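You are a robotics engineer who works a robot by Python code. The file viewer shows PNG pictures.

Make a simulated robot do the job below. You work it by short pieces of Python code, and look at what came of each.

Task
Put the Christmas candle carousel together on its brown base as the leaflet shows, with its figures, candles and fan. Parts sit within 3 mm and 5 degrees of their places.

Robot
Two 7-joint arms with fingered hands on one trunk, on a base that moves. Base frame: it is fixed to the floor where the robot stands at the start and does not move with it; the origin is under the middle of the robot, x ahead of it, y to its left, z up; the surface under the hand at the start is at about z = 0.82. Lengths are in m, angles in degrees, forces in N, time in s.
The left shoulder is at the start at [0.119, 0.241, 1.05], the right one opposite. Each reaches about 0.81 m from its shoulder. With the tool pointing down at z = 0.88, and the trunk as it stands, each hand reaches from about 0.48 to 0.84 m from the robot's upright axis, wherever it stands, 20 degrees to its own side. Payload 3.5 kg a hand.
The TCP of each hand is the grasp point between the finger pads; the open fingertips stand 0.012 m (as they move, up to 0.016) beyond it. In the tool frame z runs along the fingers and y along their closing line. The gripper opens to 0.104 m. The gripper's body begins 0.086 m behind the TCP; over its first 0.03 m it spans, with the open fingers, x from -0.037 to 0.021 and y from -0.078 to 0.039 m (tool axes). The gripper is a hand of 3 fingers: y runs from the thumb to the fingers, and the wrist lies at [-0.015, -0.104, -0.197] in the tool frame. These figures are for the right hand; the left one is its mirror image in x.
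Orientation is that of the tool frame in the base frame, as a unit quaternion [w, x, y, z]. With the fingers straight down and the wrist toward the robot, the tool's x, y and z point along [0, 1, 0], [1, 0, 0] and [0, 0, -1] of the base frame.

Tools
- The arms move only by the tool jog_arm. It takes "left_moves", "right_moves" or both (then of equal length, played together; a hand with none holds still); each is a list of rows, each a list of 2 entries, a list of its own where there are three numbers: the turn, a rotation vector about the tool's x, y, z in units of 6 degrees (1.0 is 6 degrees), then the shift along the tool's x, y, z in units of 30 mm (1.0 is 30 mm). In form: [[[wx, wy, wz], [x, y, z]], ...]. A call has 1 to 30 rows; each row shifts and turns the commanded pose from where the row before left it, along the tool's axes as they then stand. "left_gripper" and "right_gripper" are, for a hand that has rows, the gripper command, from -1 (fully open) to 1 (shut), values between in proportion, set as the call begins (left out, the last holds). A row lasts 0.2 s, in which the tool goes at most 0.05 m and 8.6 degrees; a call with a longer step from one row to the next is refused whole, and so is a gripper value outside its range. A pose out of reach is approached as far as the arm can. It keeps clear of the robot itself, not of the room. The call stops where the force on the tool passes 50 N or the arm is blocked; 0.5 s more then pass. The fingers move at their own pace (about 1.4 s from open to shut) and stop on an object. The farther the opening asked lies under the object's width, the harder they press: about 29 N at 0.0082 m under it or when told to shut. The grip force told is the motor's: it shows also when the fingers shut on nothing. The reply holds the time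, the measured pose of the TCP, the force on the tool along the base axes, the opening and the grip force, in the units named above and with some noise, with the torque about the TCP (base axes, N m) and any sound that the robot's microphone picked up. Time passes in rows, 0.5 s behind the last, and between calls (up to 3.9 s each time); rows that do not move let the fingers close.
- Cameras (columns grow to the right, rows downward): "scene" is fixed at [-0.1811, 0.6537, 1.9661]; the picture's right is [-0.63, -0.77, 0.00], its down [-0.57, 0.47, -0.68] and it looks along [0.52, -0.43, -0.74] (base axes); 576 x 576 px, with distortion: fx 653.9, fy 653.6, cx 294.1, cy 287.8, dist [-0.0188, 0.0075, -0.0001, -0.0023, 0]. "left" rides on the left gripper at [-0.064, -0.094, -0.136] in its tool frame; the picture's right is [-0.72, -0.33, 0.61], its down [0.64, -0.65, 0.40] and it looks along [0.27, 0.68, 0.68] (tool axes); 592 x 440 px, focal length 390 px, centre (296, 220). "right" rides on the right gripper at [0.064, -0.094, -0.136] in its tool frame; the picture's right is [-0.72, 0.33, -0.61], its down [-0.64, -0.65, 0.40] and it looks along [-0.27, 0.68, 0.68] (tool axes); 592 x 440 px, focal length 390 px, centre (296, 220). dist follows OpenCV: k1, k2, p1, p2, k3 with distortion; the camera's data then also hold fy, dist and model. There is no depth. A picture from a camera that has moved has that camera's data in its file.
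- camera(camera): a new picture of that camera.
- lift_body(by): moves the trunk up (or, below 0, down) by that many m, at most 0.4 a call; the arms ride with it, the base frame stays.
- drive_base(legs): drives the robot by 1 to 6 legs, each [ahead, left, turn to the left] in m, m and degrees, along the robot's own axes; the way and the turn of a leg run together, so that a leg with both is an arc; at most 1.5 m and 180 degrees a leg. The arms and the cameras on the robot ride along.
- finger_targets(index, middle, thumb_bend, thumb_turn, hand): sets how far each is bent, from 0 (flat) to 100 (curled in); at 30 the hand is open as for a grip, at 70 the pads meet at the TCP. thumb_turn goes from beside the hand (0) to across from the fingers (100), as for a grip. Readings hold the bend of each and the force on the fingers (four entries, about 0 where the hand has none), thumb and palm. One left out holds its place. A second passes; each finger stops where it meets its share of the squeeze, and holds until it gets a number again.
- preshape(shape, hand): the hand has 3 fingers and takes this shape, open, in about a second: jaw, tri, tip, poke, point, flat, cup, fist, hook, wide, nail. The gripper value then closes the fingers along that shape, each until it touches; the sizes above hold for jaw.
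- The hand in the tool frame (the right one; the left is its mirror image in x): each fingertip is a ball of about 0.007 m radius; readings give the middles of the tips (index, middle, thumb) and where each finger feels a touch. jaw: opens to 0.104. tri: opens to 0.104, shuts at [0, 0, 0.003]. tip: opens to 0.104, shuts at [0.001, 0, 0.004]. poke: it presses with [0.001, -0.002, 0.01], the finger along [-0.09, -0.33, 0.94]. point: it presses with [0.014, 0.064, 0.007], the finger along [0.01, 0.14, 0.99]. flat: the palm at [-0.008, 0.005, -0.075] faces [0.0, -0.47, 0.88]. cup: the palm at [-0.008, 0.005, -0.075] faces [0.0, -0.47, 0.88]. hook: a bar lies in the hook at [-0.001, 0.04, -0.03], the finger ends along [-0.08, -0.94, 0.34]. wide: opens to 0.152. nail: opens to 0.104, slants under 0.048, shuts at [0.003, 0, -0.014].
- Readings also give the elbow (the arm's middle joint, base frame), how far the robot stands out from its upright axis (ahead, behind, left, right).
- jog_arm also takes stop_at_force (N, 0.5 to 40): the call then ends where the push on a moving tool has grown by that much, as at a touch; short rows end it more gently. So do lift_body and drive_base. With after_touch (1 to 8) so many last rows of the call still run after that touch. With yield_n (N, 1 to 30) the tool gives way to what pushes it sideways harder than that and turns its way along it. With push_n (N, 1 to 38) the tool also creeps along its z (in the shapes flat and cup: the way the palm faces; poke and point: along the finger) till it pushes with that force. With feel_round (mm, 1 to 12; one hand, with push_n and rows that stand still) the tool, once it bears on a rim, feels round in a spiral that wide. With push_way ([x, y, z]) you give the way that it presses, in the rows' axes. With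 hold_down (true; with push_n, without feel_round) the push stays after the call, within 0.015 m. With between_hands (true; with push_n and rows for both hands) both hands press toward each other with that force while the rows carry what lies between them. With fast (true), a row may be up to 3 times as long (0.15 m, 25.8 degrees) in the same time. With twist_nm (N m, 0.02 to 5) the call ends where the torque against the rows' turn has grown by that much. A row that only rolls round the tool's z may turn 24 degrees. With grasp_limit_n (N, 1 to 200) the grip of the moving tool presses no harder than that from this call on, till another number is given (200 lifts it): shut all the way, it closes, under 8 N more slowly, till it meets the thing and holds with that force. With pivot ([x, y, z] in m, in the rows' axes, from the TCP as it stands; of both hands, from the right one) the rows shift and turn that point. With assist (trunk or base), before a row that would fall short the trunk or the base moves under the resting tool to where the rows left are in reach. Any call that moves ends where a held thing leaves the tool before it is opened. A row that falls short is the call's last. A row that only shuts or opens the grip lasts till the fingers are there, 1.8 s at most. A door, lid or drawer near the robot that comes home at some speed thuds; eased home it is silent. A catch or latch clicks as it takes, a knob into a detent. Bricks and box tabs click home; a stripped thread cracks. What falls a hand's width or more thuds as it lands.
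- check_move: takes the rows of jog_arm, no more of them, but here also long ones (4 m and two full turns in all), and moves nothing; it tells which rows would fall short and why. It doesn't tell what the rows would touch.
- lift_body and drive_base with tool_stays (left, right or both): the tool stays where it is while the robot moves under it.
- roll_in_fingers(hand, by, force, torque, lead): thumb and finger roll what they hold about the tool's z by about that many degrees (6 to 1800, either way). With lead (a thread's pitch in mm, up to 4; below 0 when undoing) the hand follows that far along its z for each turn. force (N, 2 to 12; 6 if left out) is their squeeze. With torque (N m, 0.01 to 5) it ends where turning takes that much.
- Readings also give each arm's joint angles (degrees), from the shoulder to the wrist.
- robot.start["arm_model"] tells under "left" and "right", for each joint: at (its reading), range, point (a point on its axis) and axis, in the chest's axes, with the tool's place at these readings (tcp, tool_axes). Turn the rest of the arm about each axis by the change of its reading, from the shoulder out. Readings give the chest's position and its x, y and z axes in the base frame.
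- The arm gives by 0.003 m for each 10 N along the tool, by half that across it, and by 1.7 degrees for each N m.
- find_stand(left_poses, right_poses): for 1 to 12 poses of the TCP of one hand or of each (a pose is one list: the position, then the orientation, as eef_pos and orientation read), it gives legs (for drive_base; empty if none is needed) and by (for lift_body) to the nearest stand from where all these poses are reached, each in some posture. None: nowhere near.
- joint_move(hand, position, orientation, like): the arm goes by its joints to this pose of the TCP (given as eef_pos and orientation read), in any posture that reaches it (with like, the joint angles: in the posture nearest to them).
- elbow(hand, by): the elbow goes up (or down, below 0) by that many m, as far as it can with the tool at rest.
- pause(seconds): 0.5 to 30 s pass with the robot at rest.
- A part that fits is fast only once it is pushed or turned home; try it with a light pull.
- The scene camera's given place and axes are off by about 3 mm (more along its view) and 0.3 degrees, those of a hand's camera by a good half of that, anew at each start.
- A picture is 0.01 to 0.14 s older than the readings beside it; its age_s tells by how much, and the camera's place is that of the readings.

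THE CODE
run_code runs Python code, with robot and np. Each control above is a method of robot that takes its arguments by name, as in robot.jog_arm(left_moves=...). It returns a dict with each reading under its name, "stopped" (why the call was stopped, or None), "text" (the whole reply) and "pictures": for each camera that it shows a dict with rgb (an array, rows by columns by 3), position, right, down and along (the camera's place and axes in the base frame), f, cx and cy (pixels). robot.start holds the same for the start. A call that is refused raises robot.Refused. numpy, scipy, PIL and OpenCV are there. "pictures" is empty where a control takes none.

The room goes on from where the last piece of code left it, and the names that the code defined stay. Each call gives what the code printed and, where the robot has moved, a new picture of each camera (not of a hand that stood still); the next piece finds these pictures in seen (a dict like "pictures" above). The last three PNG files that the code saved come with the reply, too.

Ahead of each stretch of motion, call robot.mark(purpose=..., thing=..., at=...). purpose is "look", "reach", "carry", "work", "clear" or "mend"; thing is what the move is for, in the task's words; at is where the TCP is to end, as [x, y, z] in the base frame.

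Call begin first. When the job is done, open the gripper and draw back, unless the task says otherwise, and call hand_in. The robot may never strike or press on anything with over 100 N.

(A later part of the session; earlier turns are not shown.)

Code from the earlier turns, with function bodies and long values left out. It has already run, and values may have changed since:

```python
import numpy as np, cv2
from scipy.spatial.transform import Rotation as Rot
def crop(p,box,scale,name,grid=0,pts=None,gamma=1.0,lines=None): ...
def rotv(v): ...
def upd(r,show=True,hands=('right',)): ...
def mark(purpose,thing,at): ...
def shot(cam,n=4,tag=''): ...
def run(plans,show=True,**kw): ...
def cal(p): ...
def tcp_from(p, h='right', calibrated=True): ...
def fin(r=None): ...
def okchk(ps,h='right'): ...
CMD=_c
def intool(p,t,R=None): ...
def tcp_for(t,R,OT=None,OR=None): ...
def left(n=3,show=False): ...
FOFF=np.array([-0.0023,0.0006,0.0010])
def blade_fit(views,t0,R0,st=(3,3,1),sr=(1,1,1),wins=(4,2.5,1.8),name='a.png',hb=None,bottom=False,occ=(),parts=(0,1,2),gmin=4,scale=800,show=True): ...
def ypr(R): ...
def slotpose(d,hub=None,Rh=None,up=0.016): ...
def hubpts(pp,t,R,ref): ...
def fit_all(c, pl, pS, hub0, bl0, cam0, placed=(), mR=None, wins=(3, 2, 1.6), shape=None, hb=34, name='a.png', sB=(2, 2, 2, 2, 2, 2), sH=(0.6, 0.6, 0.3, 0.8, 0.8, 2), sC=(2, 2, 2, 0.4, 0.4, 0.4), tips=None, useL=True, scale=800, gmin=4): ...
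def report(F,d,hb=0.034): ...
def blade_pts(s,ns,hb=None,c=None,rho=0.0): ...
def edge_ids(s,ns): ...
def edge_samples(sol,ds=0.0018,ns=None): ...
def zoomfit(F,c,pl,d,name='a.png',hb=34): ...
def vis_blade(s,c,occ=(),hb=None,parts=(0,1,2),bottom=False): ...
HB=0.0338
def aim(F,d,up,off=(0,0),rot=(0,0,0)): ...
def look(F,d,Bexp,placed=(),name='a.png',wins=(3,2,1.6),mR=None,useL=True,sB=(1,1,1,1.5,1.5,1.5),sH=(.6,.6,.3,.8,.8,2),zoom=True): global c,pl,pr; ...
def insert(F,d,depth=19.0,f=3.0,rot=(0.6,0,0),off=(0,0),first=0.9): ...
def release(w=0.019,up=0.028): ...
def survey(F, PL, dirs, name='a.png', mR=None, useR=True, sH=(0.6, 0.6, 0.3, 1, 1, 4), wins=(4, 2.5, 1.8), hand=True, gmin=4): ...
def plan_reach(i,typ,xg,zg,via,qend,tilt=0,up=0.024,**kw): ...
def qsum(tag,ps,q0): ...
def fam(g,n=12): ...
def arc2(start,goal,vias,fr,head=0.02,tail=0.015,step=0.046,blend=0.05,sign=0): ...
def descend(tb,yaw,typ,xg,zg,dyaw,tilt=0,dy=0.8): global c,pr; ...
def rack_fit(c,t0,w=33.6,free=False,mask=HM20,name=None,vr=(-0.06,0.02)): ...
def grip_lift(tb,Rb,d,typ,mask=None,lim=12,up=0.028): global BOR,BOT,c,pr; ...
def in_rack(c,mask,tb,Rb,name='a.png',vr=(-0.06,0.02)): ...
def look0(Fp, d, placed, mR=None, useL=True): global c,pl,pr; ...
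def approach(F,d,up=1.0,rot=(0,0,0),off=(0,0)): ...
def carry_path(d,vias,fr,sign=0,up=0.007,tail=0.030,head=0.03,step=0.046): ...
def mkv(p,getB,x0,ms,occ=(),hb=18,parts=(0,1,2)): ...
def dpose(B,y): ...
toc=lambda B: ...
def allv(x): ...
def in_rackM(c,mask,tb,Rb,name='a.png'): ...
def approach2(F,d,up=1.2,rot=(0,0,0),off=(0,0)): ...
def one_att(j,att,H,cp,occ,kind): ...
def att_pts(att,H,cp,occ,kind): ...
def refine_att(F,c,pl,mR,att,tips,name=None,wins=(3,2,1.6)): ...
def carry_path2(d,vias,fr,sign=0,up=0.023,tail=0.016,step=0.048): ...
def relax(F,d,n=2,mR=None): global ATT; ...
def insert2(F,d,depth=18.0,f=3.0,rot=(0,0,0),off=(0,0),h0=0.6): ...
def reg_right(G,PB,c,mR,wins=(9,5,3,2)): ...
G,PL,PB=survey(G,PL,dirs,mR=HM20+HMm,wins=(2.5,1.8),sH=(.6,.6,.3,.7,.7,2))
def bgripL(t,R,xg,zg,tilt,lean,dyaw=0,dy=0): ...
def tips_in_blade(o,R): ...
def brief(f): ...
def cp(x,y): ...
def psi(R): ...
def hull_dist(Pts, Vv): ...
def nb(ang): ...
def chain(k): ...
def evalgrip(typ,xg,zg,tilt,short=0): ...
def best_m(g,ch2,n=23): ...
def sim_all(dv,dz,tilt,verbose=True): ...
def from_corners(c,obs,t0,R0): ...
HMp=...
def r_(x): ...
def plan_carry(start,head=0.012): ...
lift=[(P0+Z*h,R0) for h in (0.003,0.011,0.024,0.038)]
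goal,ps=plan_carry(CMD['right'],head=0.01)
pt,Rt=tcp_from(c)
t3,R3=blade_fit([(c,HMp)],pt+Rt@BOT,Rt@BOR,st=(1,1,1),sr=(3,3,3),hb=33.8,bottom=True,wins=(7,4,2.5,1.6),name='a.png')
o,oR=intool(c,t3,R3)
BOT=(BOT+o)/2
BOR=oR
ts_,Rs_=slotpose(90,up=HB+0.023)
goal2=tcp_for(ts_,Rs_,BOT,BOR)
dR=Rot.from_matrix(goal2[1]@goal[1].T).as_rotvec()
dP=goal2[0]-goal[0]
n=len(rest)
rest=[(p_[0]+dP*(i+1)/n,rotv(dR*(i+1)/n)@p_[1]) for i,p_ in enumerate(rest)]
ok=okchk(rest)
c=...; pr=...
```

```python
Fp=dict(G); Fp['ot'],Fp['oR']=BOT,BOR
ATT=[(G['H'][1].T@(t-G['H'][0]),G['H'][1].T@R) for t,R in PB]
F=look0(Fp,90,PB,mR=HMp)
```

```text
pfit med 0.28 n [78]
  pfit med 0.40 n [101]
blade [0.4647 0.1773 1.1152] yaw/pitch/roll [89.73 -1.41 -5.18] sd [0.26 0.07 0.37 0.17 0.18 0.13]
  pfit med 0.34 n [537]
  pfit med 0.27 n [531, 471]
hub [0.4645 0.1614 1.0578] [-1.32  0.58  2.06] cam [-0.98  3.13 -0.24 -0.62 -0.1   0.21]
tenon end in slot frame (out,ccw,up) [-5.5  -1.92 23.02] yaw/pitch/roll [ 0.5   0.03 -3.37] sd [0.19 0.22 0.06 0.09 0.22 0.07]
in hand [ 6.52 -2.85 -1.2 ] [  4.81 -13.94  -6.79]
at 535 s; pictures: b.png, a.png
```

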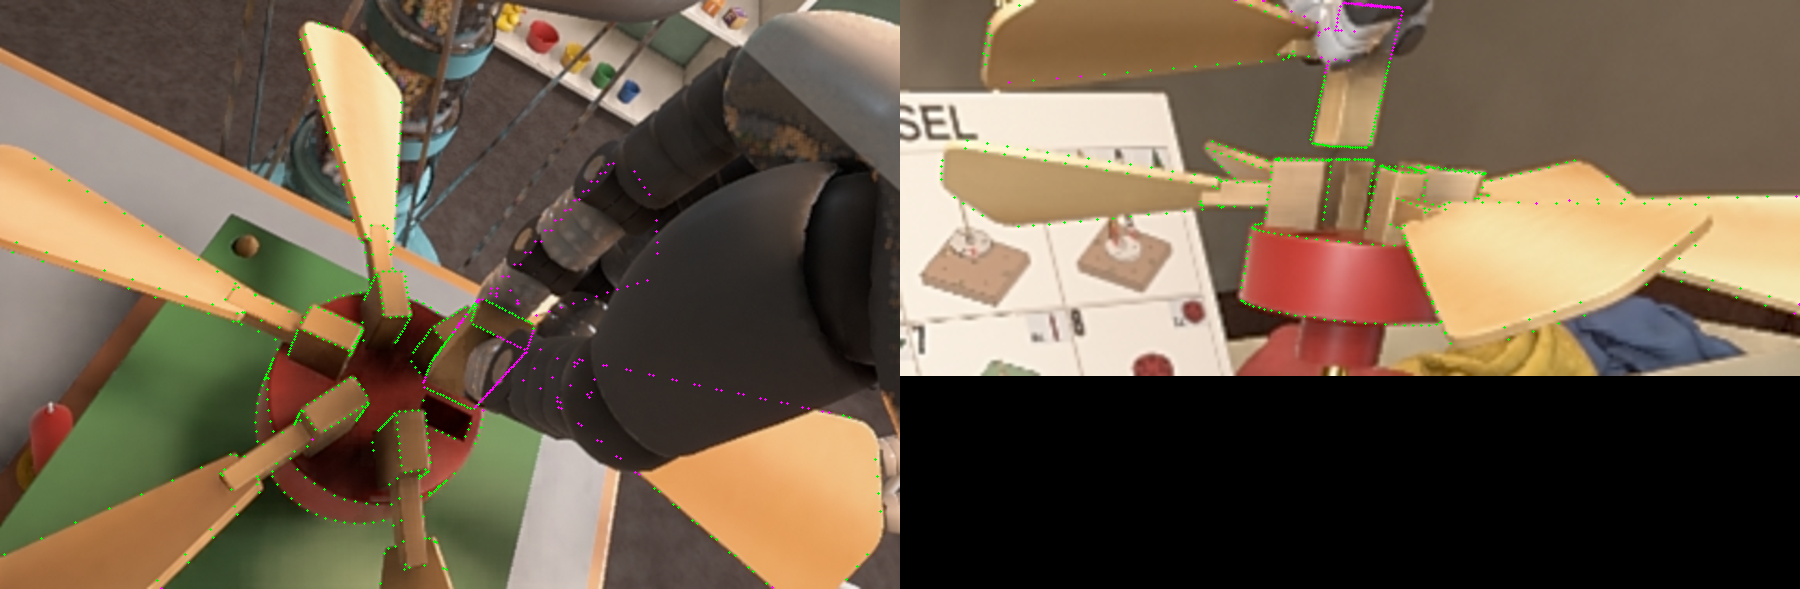

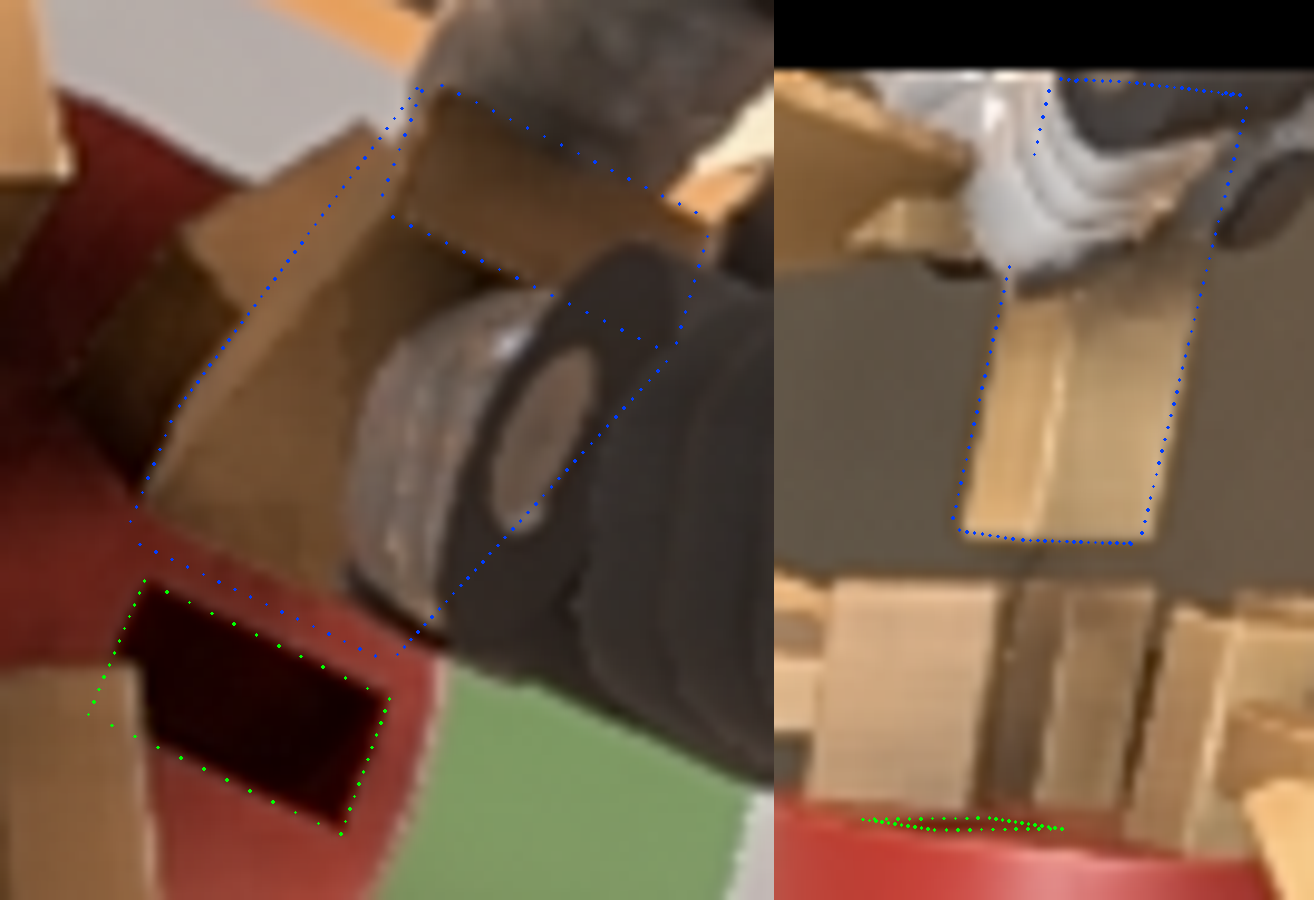

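```python
F1=dict(F); F1['ot'],F1['oR']=BOT,BOR
F=look(F1,90,None,PB,mR=HMp,wins=(1.8,1.6,1.5),sB=(1,1,1,1,1,1))
```

```text
pfit med 0.31 n [538]
  pfit med 0.24 n [535, 474]
hub [0.4649 0.1611 1.0578] [-1.25  0.58  2.03] cam [-1.22  3.41  0.19 -0.42 -0.12  0.13]
tenon end in slot frame (out,ccw,up) [-5.24 -0.4  23.05] yaw/pitch/roll [0.51 0.47 0.05] sd [0.19 0.21 0.05 0.08 0.16 0.07]
in hand [ 6.26 -3.4  -1.8 ] [  4.8  -13.68  -3.38]
at 535 s; pictures: b.png, a.png
```

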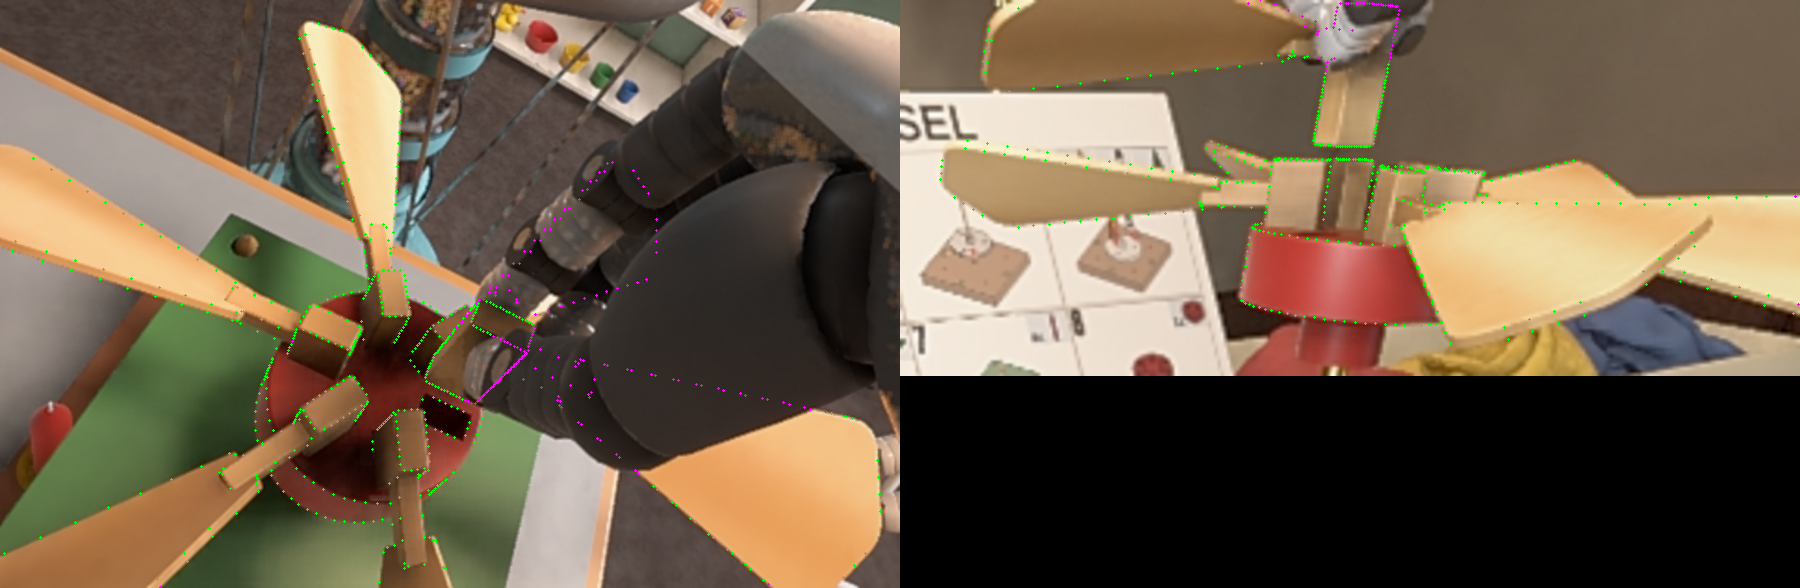

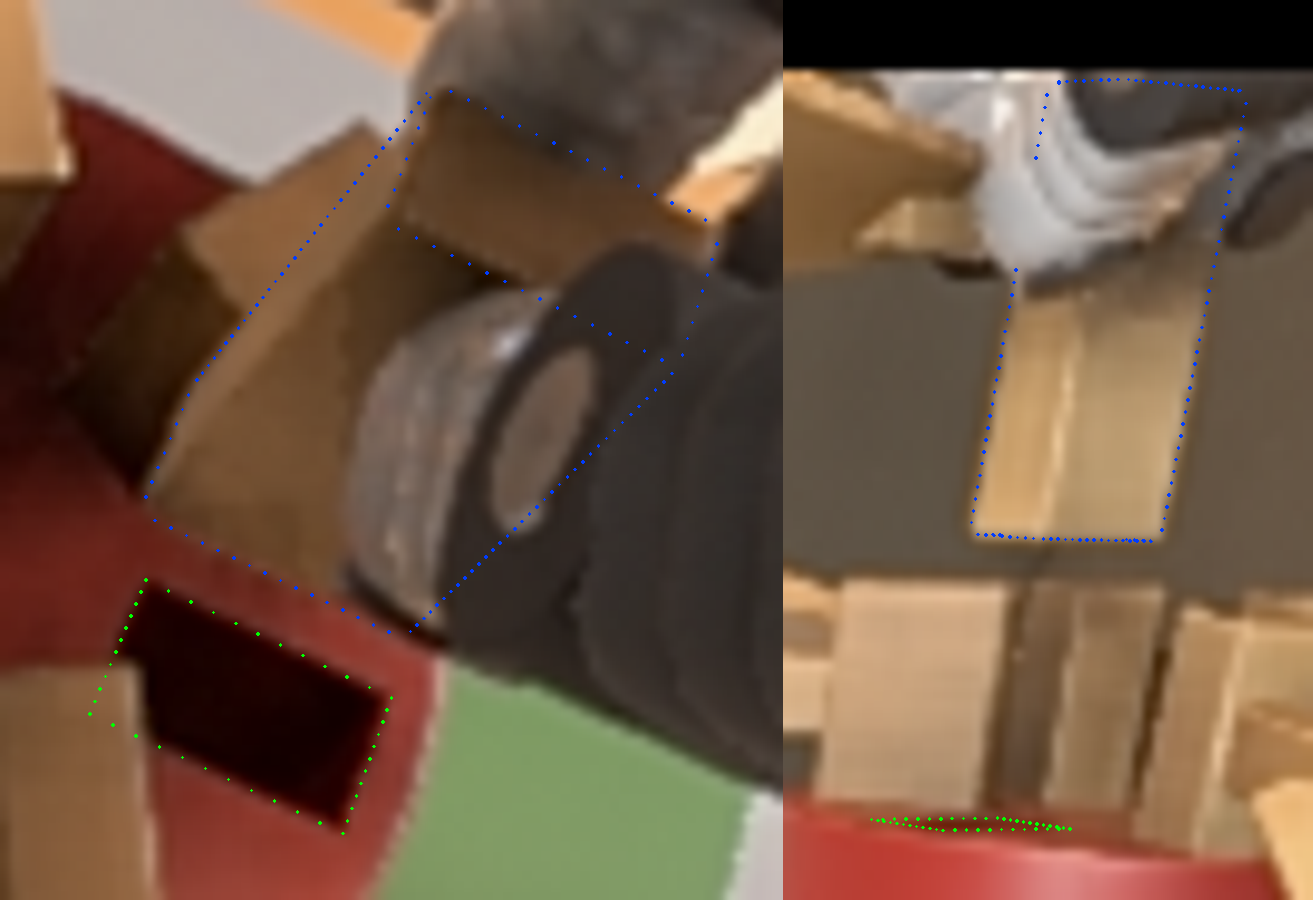

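```python
F=relax(F,90,2,HMp)
mark('carry','blade',aim(F,90,2.0)[0][0])
approach2(F,90,2.0)
F2=look(F,90,None,PB,mR=HMp,sH=(.15,.15,.1,.2,.2,.3),wins=(3,2,1.6))
```

```text
att 0 [-0.31 -0.02  0.27 -1.73 -0.03  0.05]
 att 1 [ 0.03 -0.07 -0.15  0.63  0.06  0.07]
 att 2 [ 0.04 -0.1   0.1  -0.46 -0.03  0.28]
 att 3 [-0.18  0.18  0.2   0.17  0.06 -0.14]
 att 4 [-0.14  0.14 -0.09  0.29 -0.   -0.06]
  pfit med 0.21 n [530, 478]
hub [0.465  0.1609 1.0577] [-1.25  0.58  2.01] cam [-1.3   3.57  0.32 -0.33 -0.14  0.12]
tenon end in slot frame (out,ccw,up) [-5.23 -0.44 23.08] yaw/pitch/roll [ 0.42  0.52 -0.19] sd [0.19 0.21 0.05 0.07 0.16 0.07]
in hand [ 6.32 -3.32 -1.95] [  4.69 -13.69  -3.63]
 att 0 [ 0.    0.13  0.23 -0.07  0.18 -0.1 ]
 att 1 [-0.    0.01 -0.    0.    0.01 -0.  ]
 att 2 [-0.   -0.02  0.02  0.01 -0.   -0.02]
 att 3 [-0.01  0.01  0.    0.04 -0.   -0.01]
 att 4 [-0.02  0.01 -0.01  0.02 -0.02  0.02]
  pfit med 0.21 n [528, 484]
hub [0.4651 0.1609 1.0577] [-1.27  0.57  1.99] cam [-1.32  3.63  0.35 -0.3  -0.16  0.14]
tenon end in slot frame (out,ccw,up) [-5.23 -0.47 23.1 ] yaw/pitch/roll [ 0.41  0.53 -0.23] sd [0.19 0.22 0.05 0.08 0.16 0.07]
in hand [ 6.34 -3.32 -1.98] [  4.68 -13.69  -3.68]
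[ -0.39   5.7  -20.86]
t=536.5 stopped=None
  right uv [0.4612 0.1884 1.0925] F [-1.6, -0.8, -0.3] M [-0.02, -0.02, -0.03] w 0.0014 gf 11.9 q [91.9, 22.6, -90.2, 54.7, 125.1, -110.5, -99.4]
  >> right joints allow a turn about the tool's z of: [280.0, -60.0]
   right n 5 meas-cmd mm [-1.2 -0.4 -0.4] deg [-0.04 -0.1  -0.07]
  tips [[0.0061, 0.0057, 0.0043], [-0.0116, 0.0067, 0.0046], [0.0002, -0.0099, 0.0028]] ff [8.8, 3.1, 0.0, 0.0, 12.0, 0.1] bend [70.0, 70.0, 68.0, 100.0] touch [[0.0062, 0.0018, 0.0037], [-0.0124, 0.0016, 0.0027], [-0.0003, -0.0057, 0.0033]]
  pfit med 0.24 n [536]
  pfit med 0.22 n [536, 438]
hub [0.465  0.1608 1.0578] [-1.28  0.58  1.97] cam [-0.46  4.55  0.44 -0.09 -0.09 -0.06]
tenon end in slot frame (out,ccw,up) [0.27 0.31 2.85] yaw/pitch/roll [-0.1   0.32 -0.36] sd [0.11 0.11 0.05 0.05 0.13 0.06]
in hand [ 6.34 -3.26 -2.21] [  4.61 -13.6   -3.92]
at 537 s; pictures: scene, right, b.png, a.png
```

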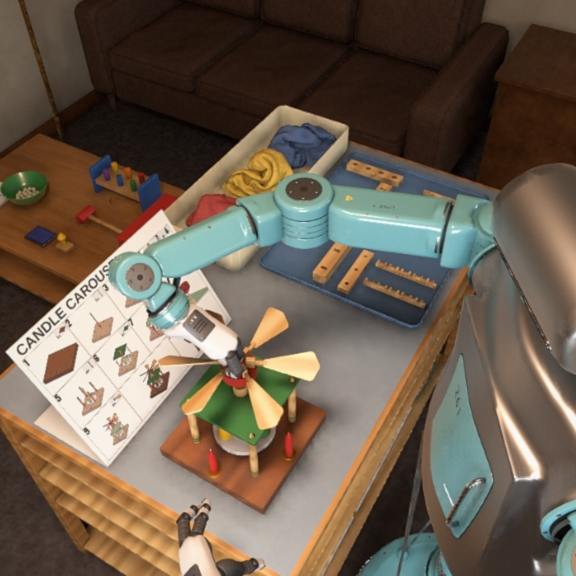

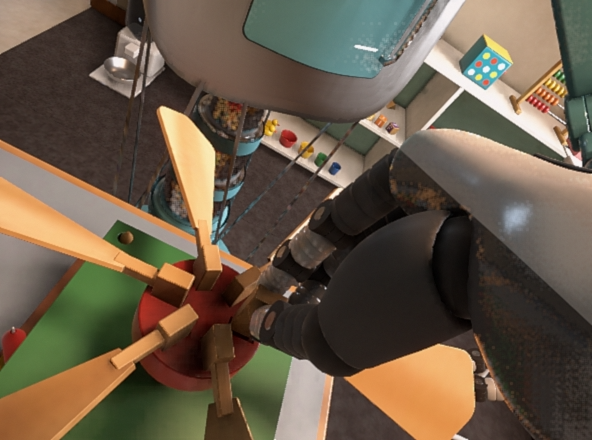

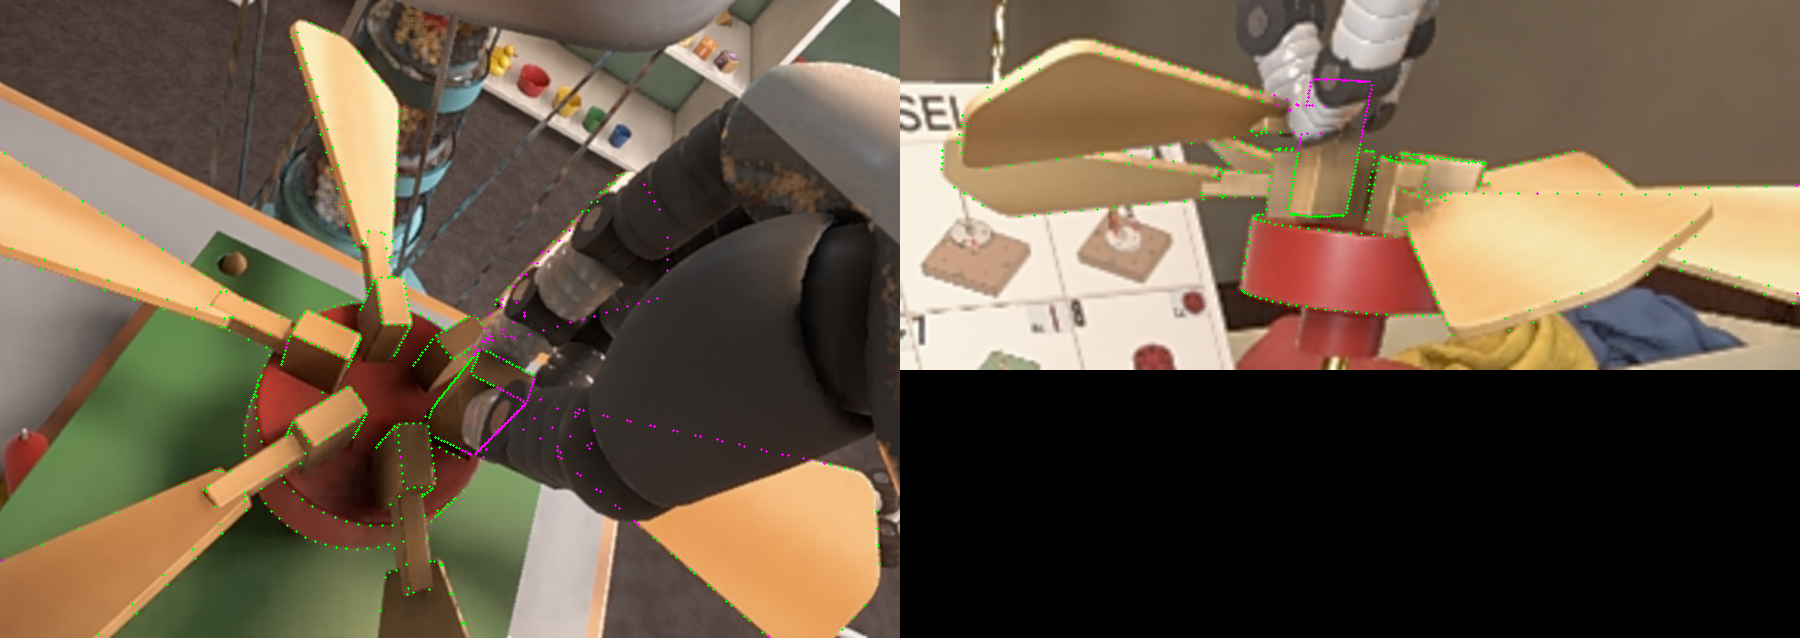

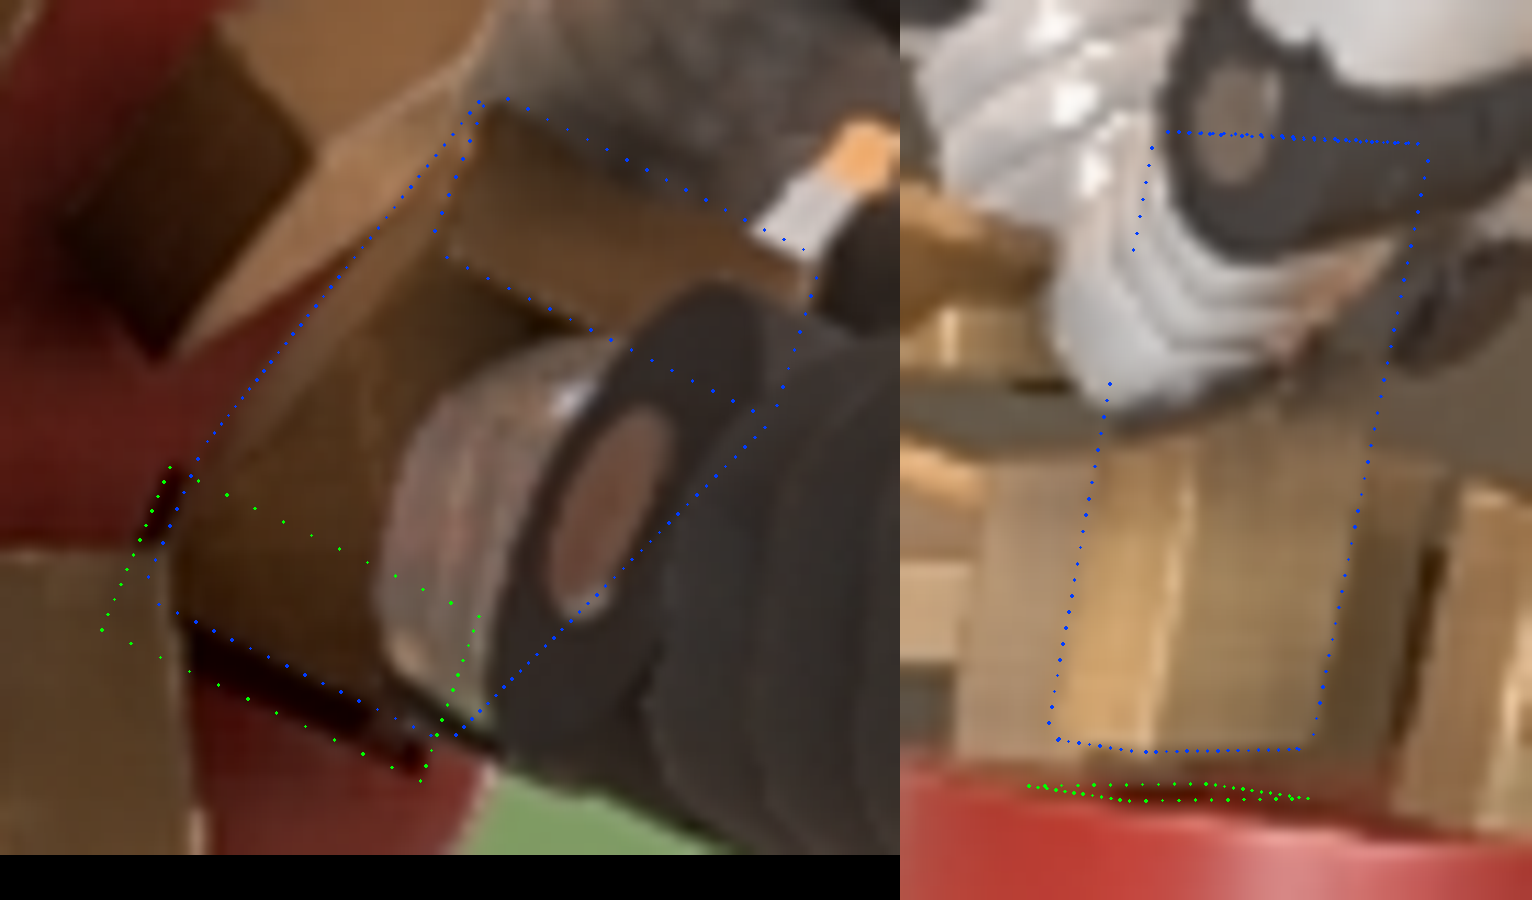

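```python
F=F2
mark('carry','blade',aim(F,90,-16)[0][0])
r=insert2(F,90,h0=1.6)
F3=look(F,90,None,PB,mR=HMp,zoom=False,sH=(.6,.6,.3,1,1,3))
```

```text
t=539.4 stopped=stopped in row 10 (right hand): the force on the tool changed by as much as was asked; the commanded pose now lies on the row's line, as far along as the tool got
  right uv [0.4613 0.1878 1.0742] F [1.0, -1.4, 1.1] M [0.03, 0.01, 0.03] w 0.0018 gf 12.2 q [89.7, 22.3, -90.0, 53.9, 123.7, -109.3, -101.1]
  >> right joints allow a turn about the tool's z of: [280.0, -60.0] | stopped in row 10 (right hand): the force on the tool changed by as much as was asked; the commanded pose now lies on the row's line, as far along as the tool got
   right n 10 meas-cmd mm [-1.3 -0.4  1.4] deg [ 0.02 -0.17  0.02]
   (resync)
  tips [[0.0061, 0.0057, 0.0043], [-0.0107, 0.0072, 0.0034], [0.0002, -0.0099, 0.0028]] ff [9.0, 3.7, 0.0, 0.0, 12.6, 0.1] bend [70.0, 70.0, 68.0, 100.0] touch [[0.0064, 0.0007, 0.0044], [-0.0113, 0.0012, 0.0032], [0.0004, -0.0058, 0.0023]]
sank 16.2
  pfit med 0.27 n [495]
  pfit med 0.24 n [502, 301]
hub [0.4651 0.1609 1.0576] [-1.26  0.92  0.67] cam [-1.97  3.7  -0.68 -0.04 -0.01  0.01]
tenon end in slot frame (out,ccw,up) [  0.07  -0.73 -15.39] yaw/pitch/roll [ 0.45 -1.15 -0.66] sd [0.19 0.21 0.12 0.09 0.19 0.07]
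in hand [ 6.37 -3.46 -2.36] [  5.14 -13.36  -4.25]
at 539 s; pictures: scene, right, b.png
```

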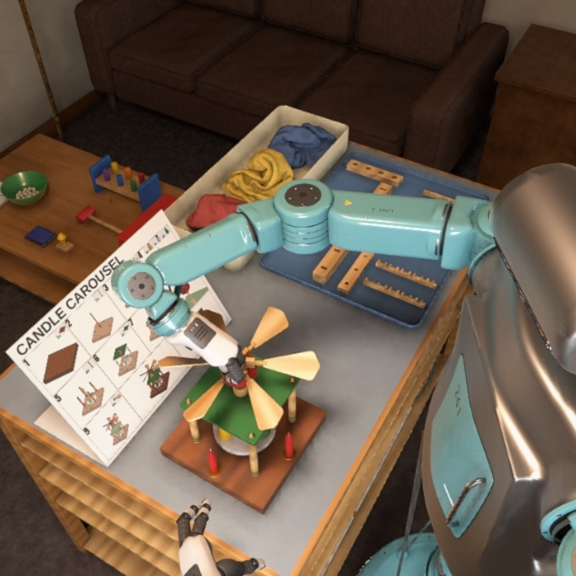

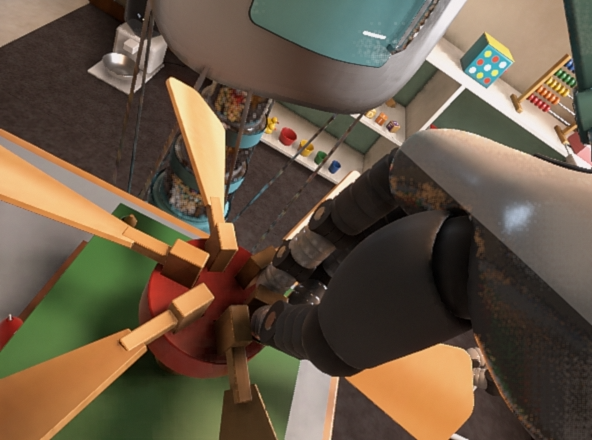

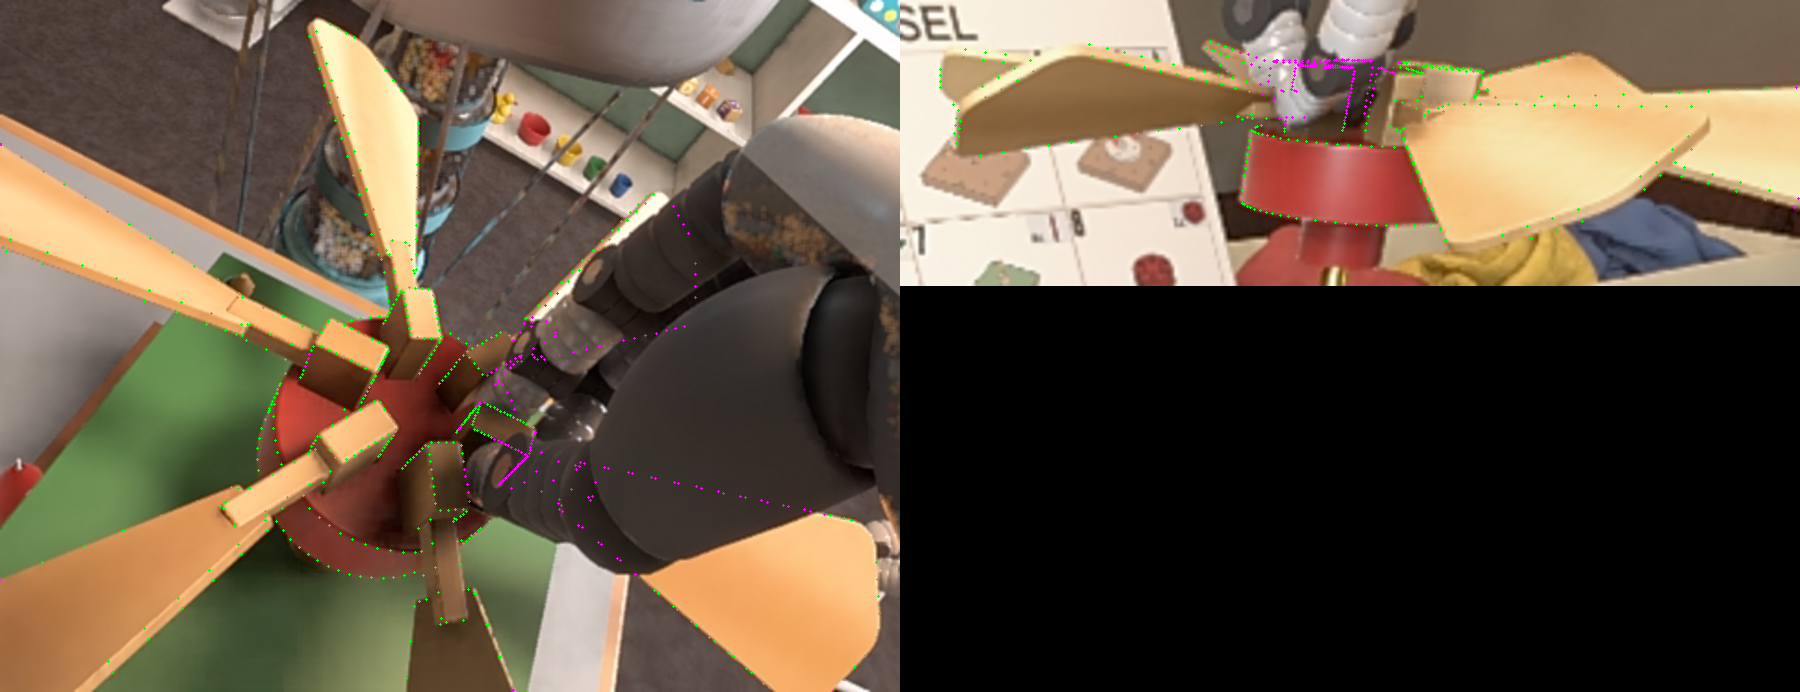

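```python
F=F3
pr=shot('right',8); c=cal(pr)
crop(c,(205,225,335,365),9,'a.png',gamma=0.5)
plf=shot('left',8)
crop(plf,(400,20,500,100),13,'b.png',gamma=0.7)
tips_in_blade(F['ot'],F['oR'])
```

```text
tips (index,middle,thumb) in blade frame
 [[-0.5  9.6 -6. ]
 [16.1  9.8 -9.1]
 [ 4.2 -6.5 -6.8]]
at 539 s; pictures: a.png, b.png
```

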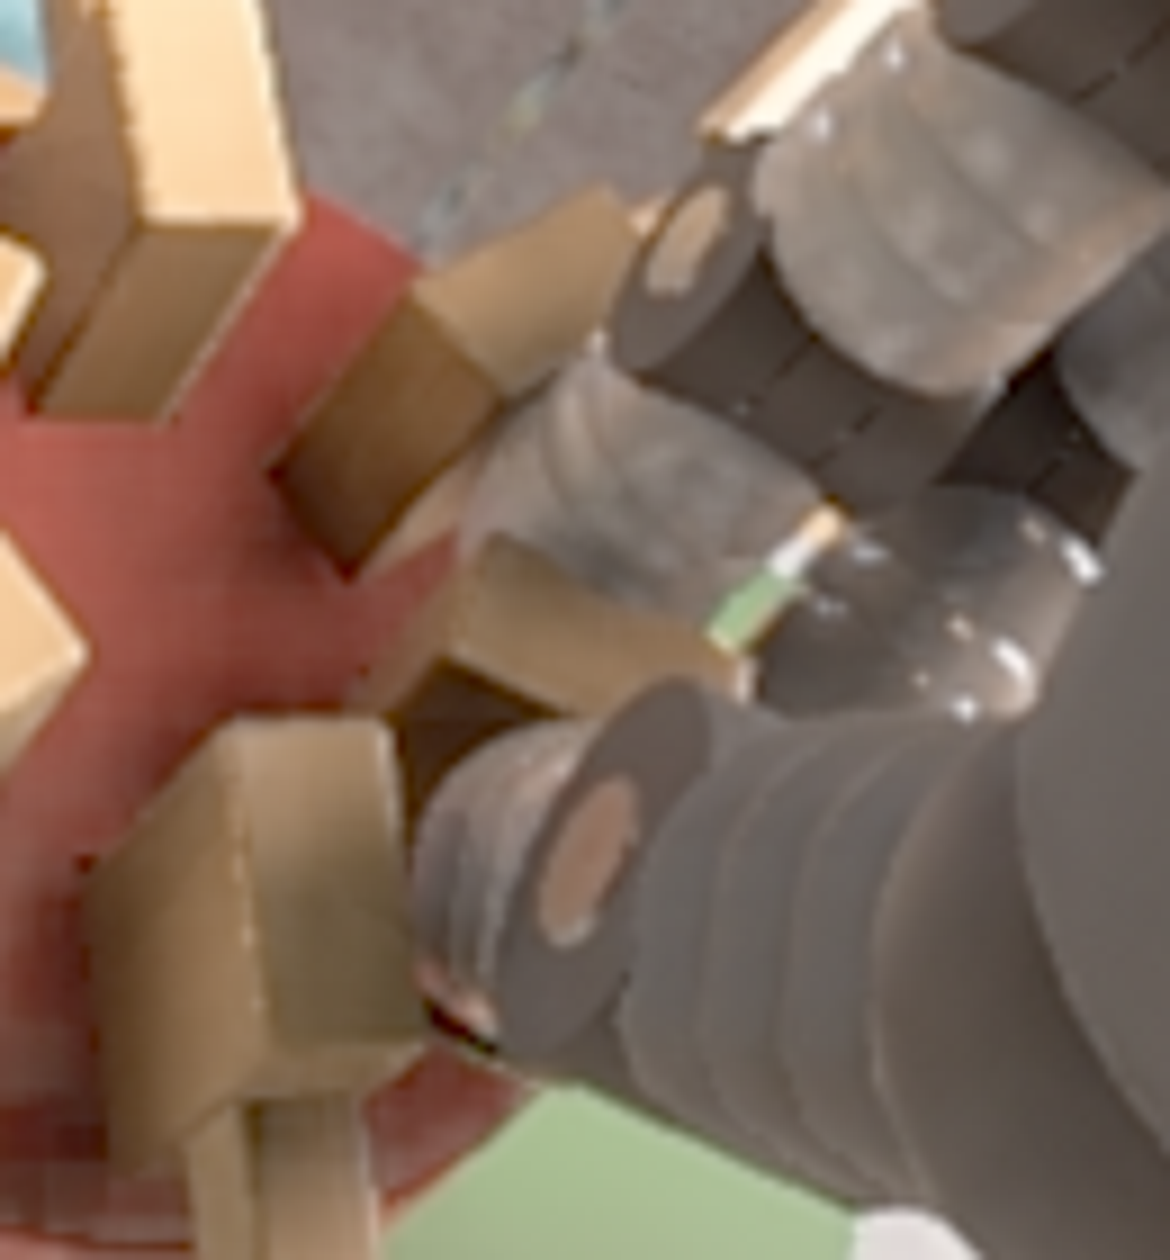

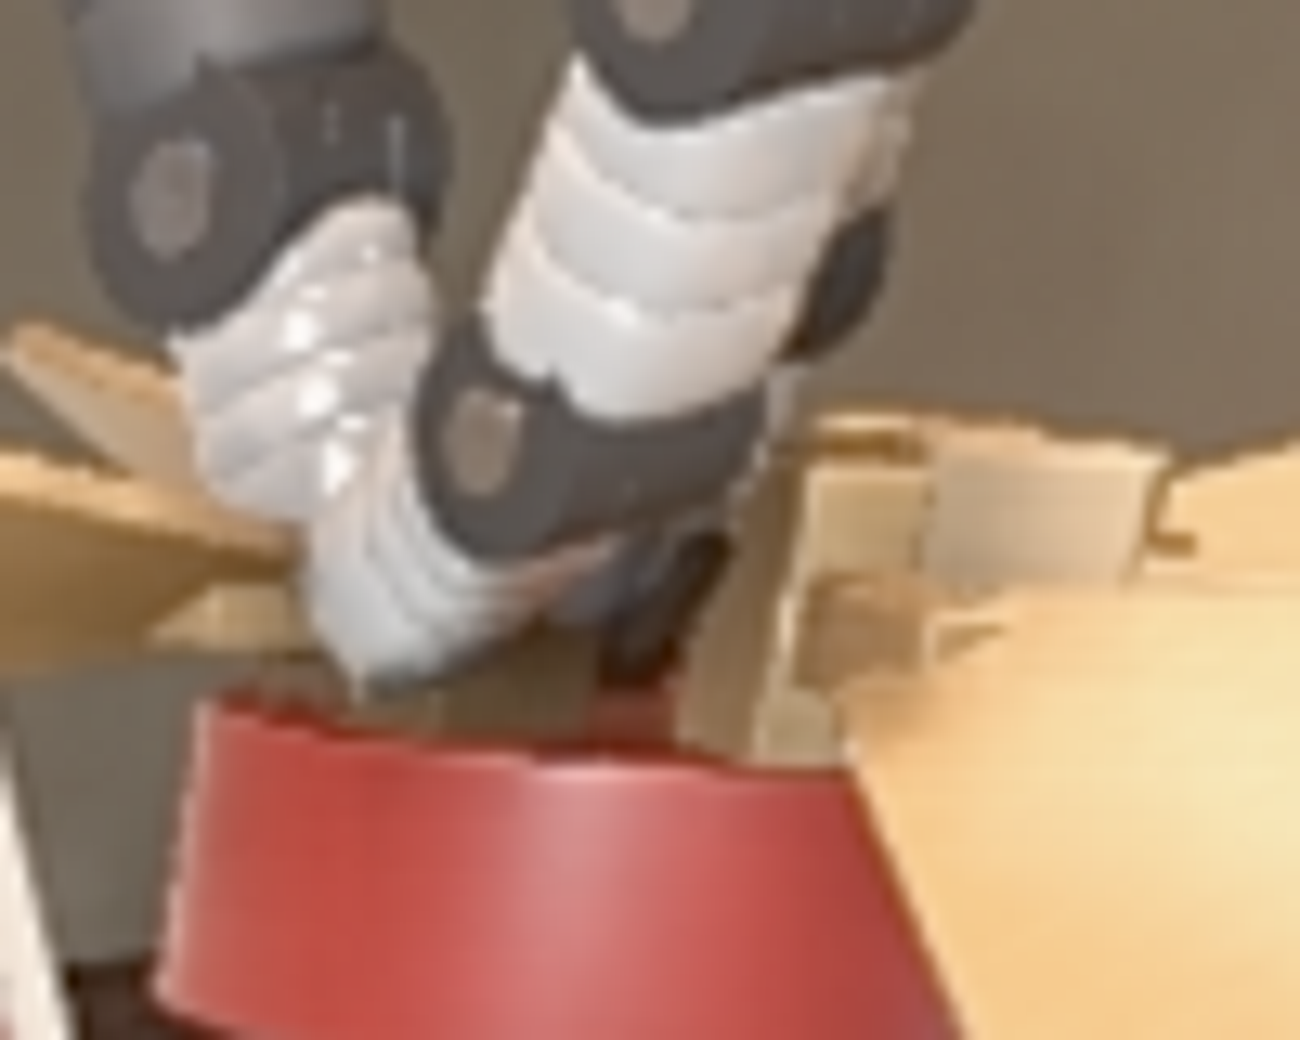

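```python
mark('clear','blade',CMD['right'][0])
r=robot.finger_targets(index=68.6,middle=64,thumb_bend=65.5,hand='right'); upd(r); fin()
pr=shot('right',4); c=cal(pr)
crop(c,(205,225,335,365),7,'a.png',gamma=0.5)
```

```text
t=540.5 stopped=None
  right uv [0.4615 0.1876 1.0737] F [-0.4, -0.6, -0.4] M [0.0, 0.02, -0.02] w 0.0095 gf 0.0 q [89.7, 22.4, -90.0, 53.9, 123.7, -109.3, -101.1]
  tips [[0.0059, 0.0077, 0.004], [-0.0111, 0.0143, 0.003], [-0.0012, -0.0147, 0.0025]] ff [0.2, 0.1, 0.0, 0.1, 0.0, 0.0] bend [69.0, 65.0, 65.0, 100.0] touch None
at 540 s; pictures: scene, right, a.png
```

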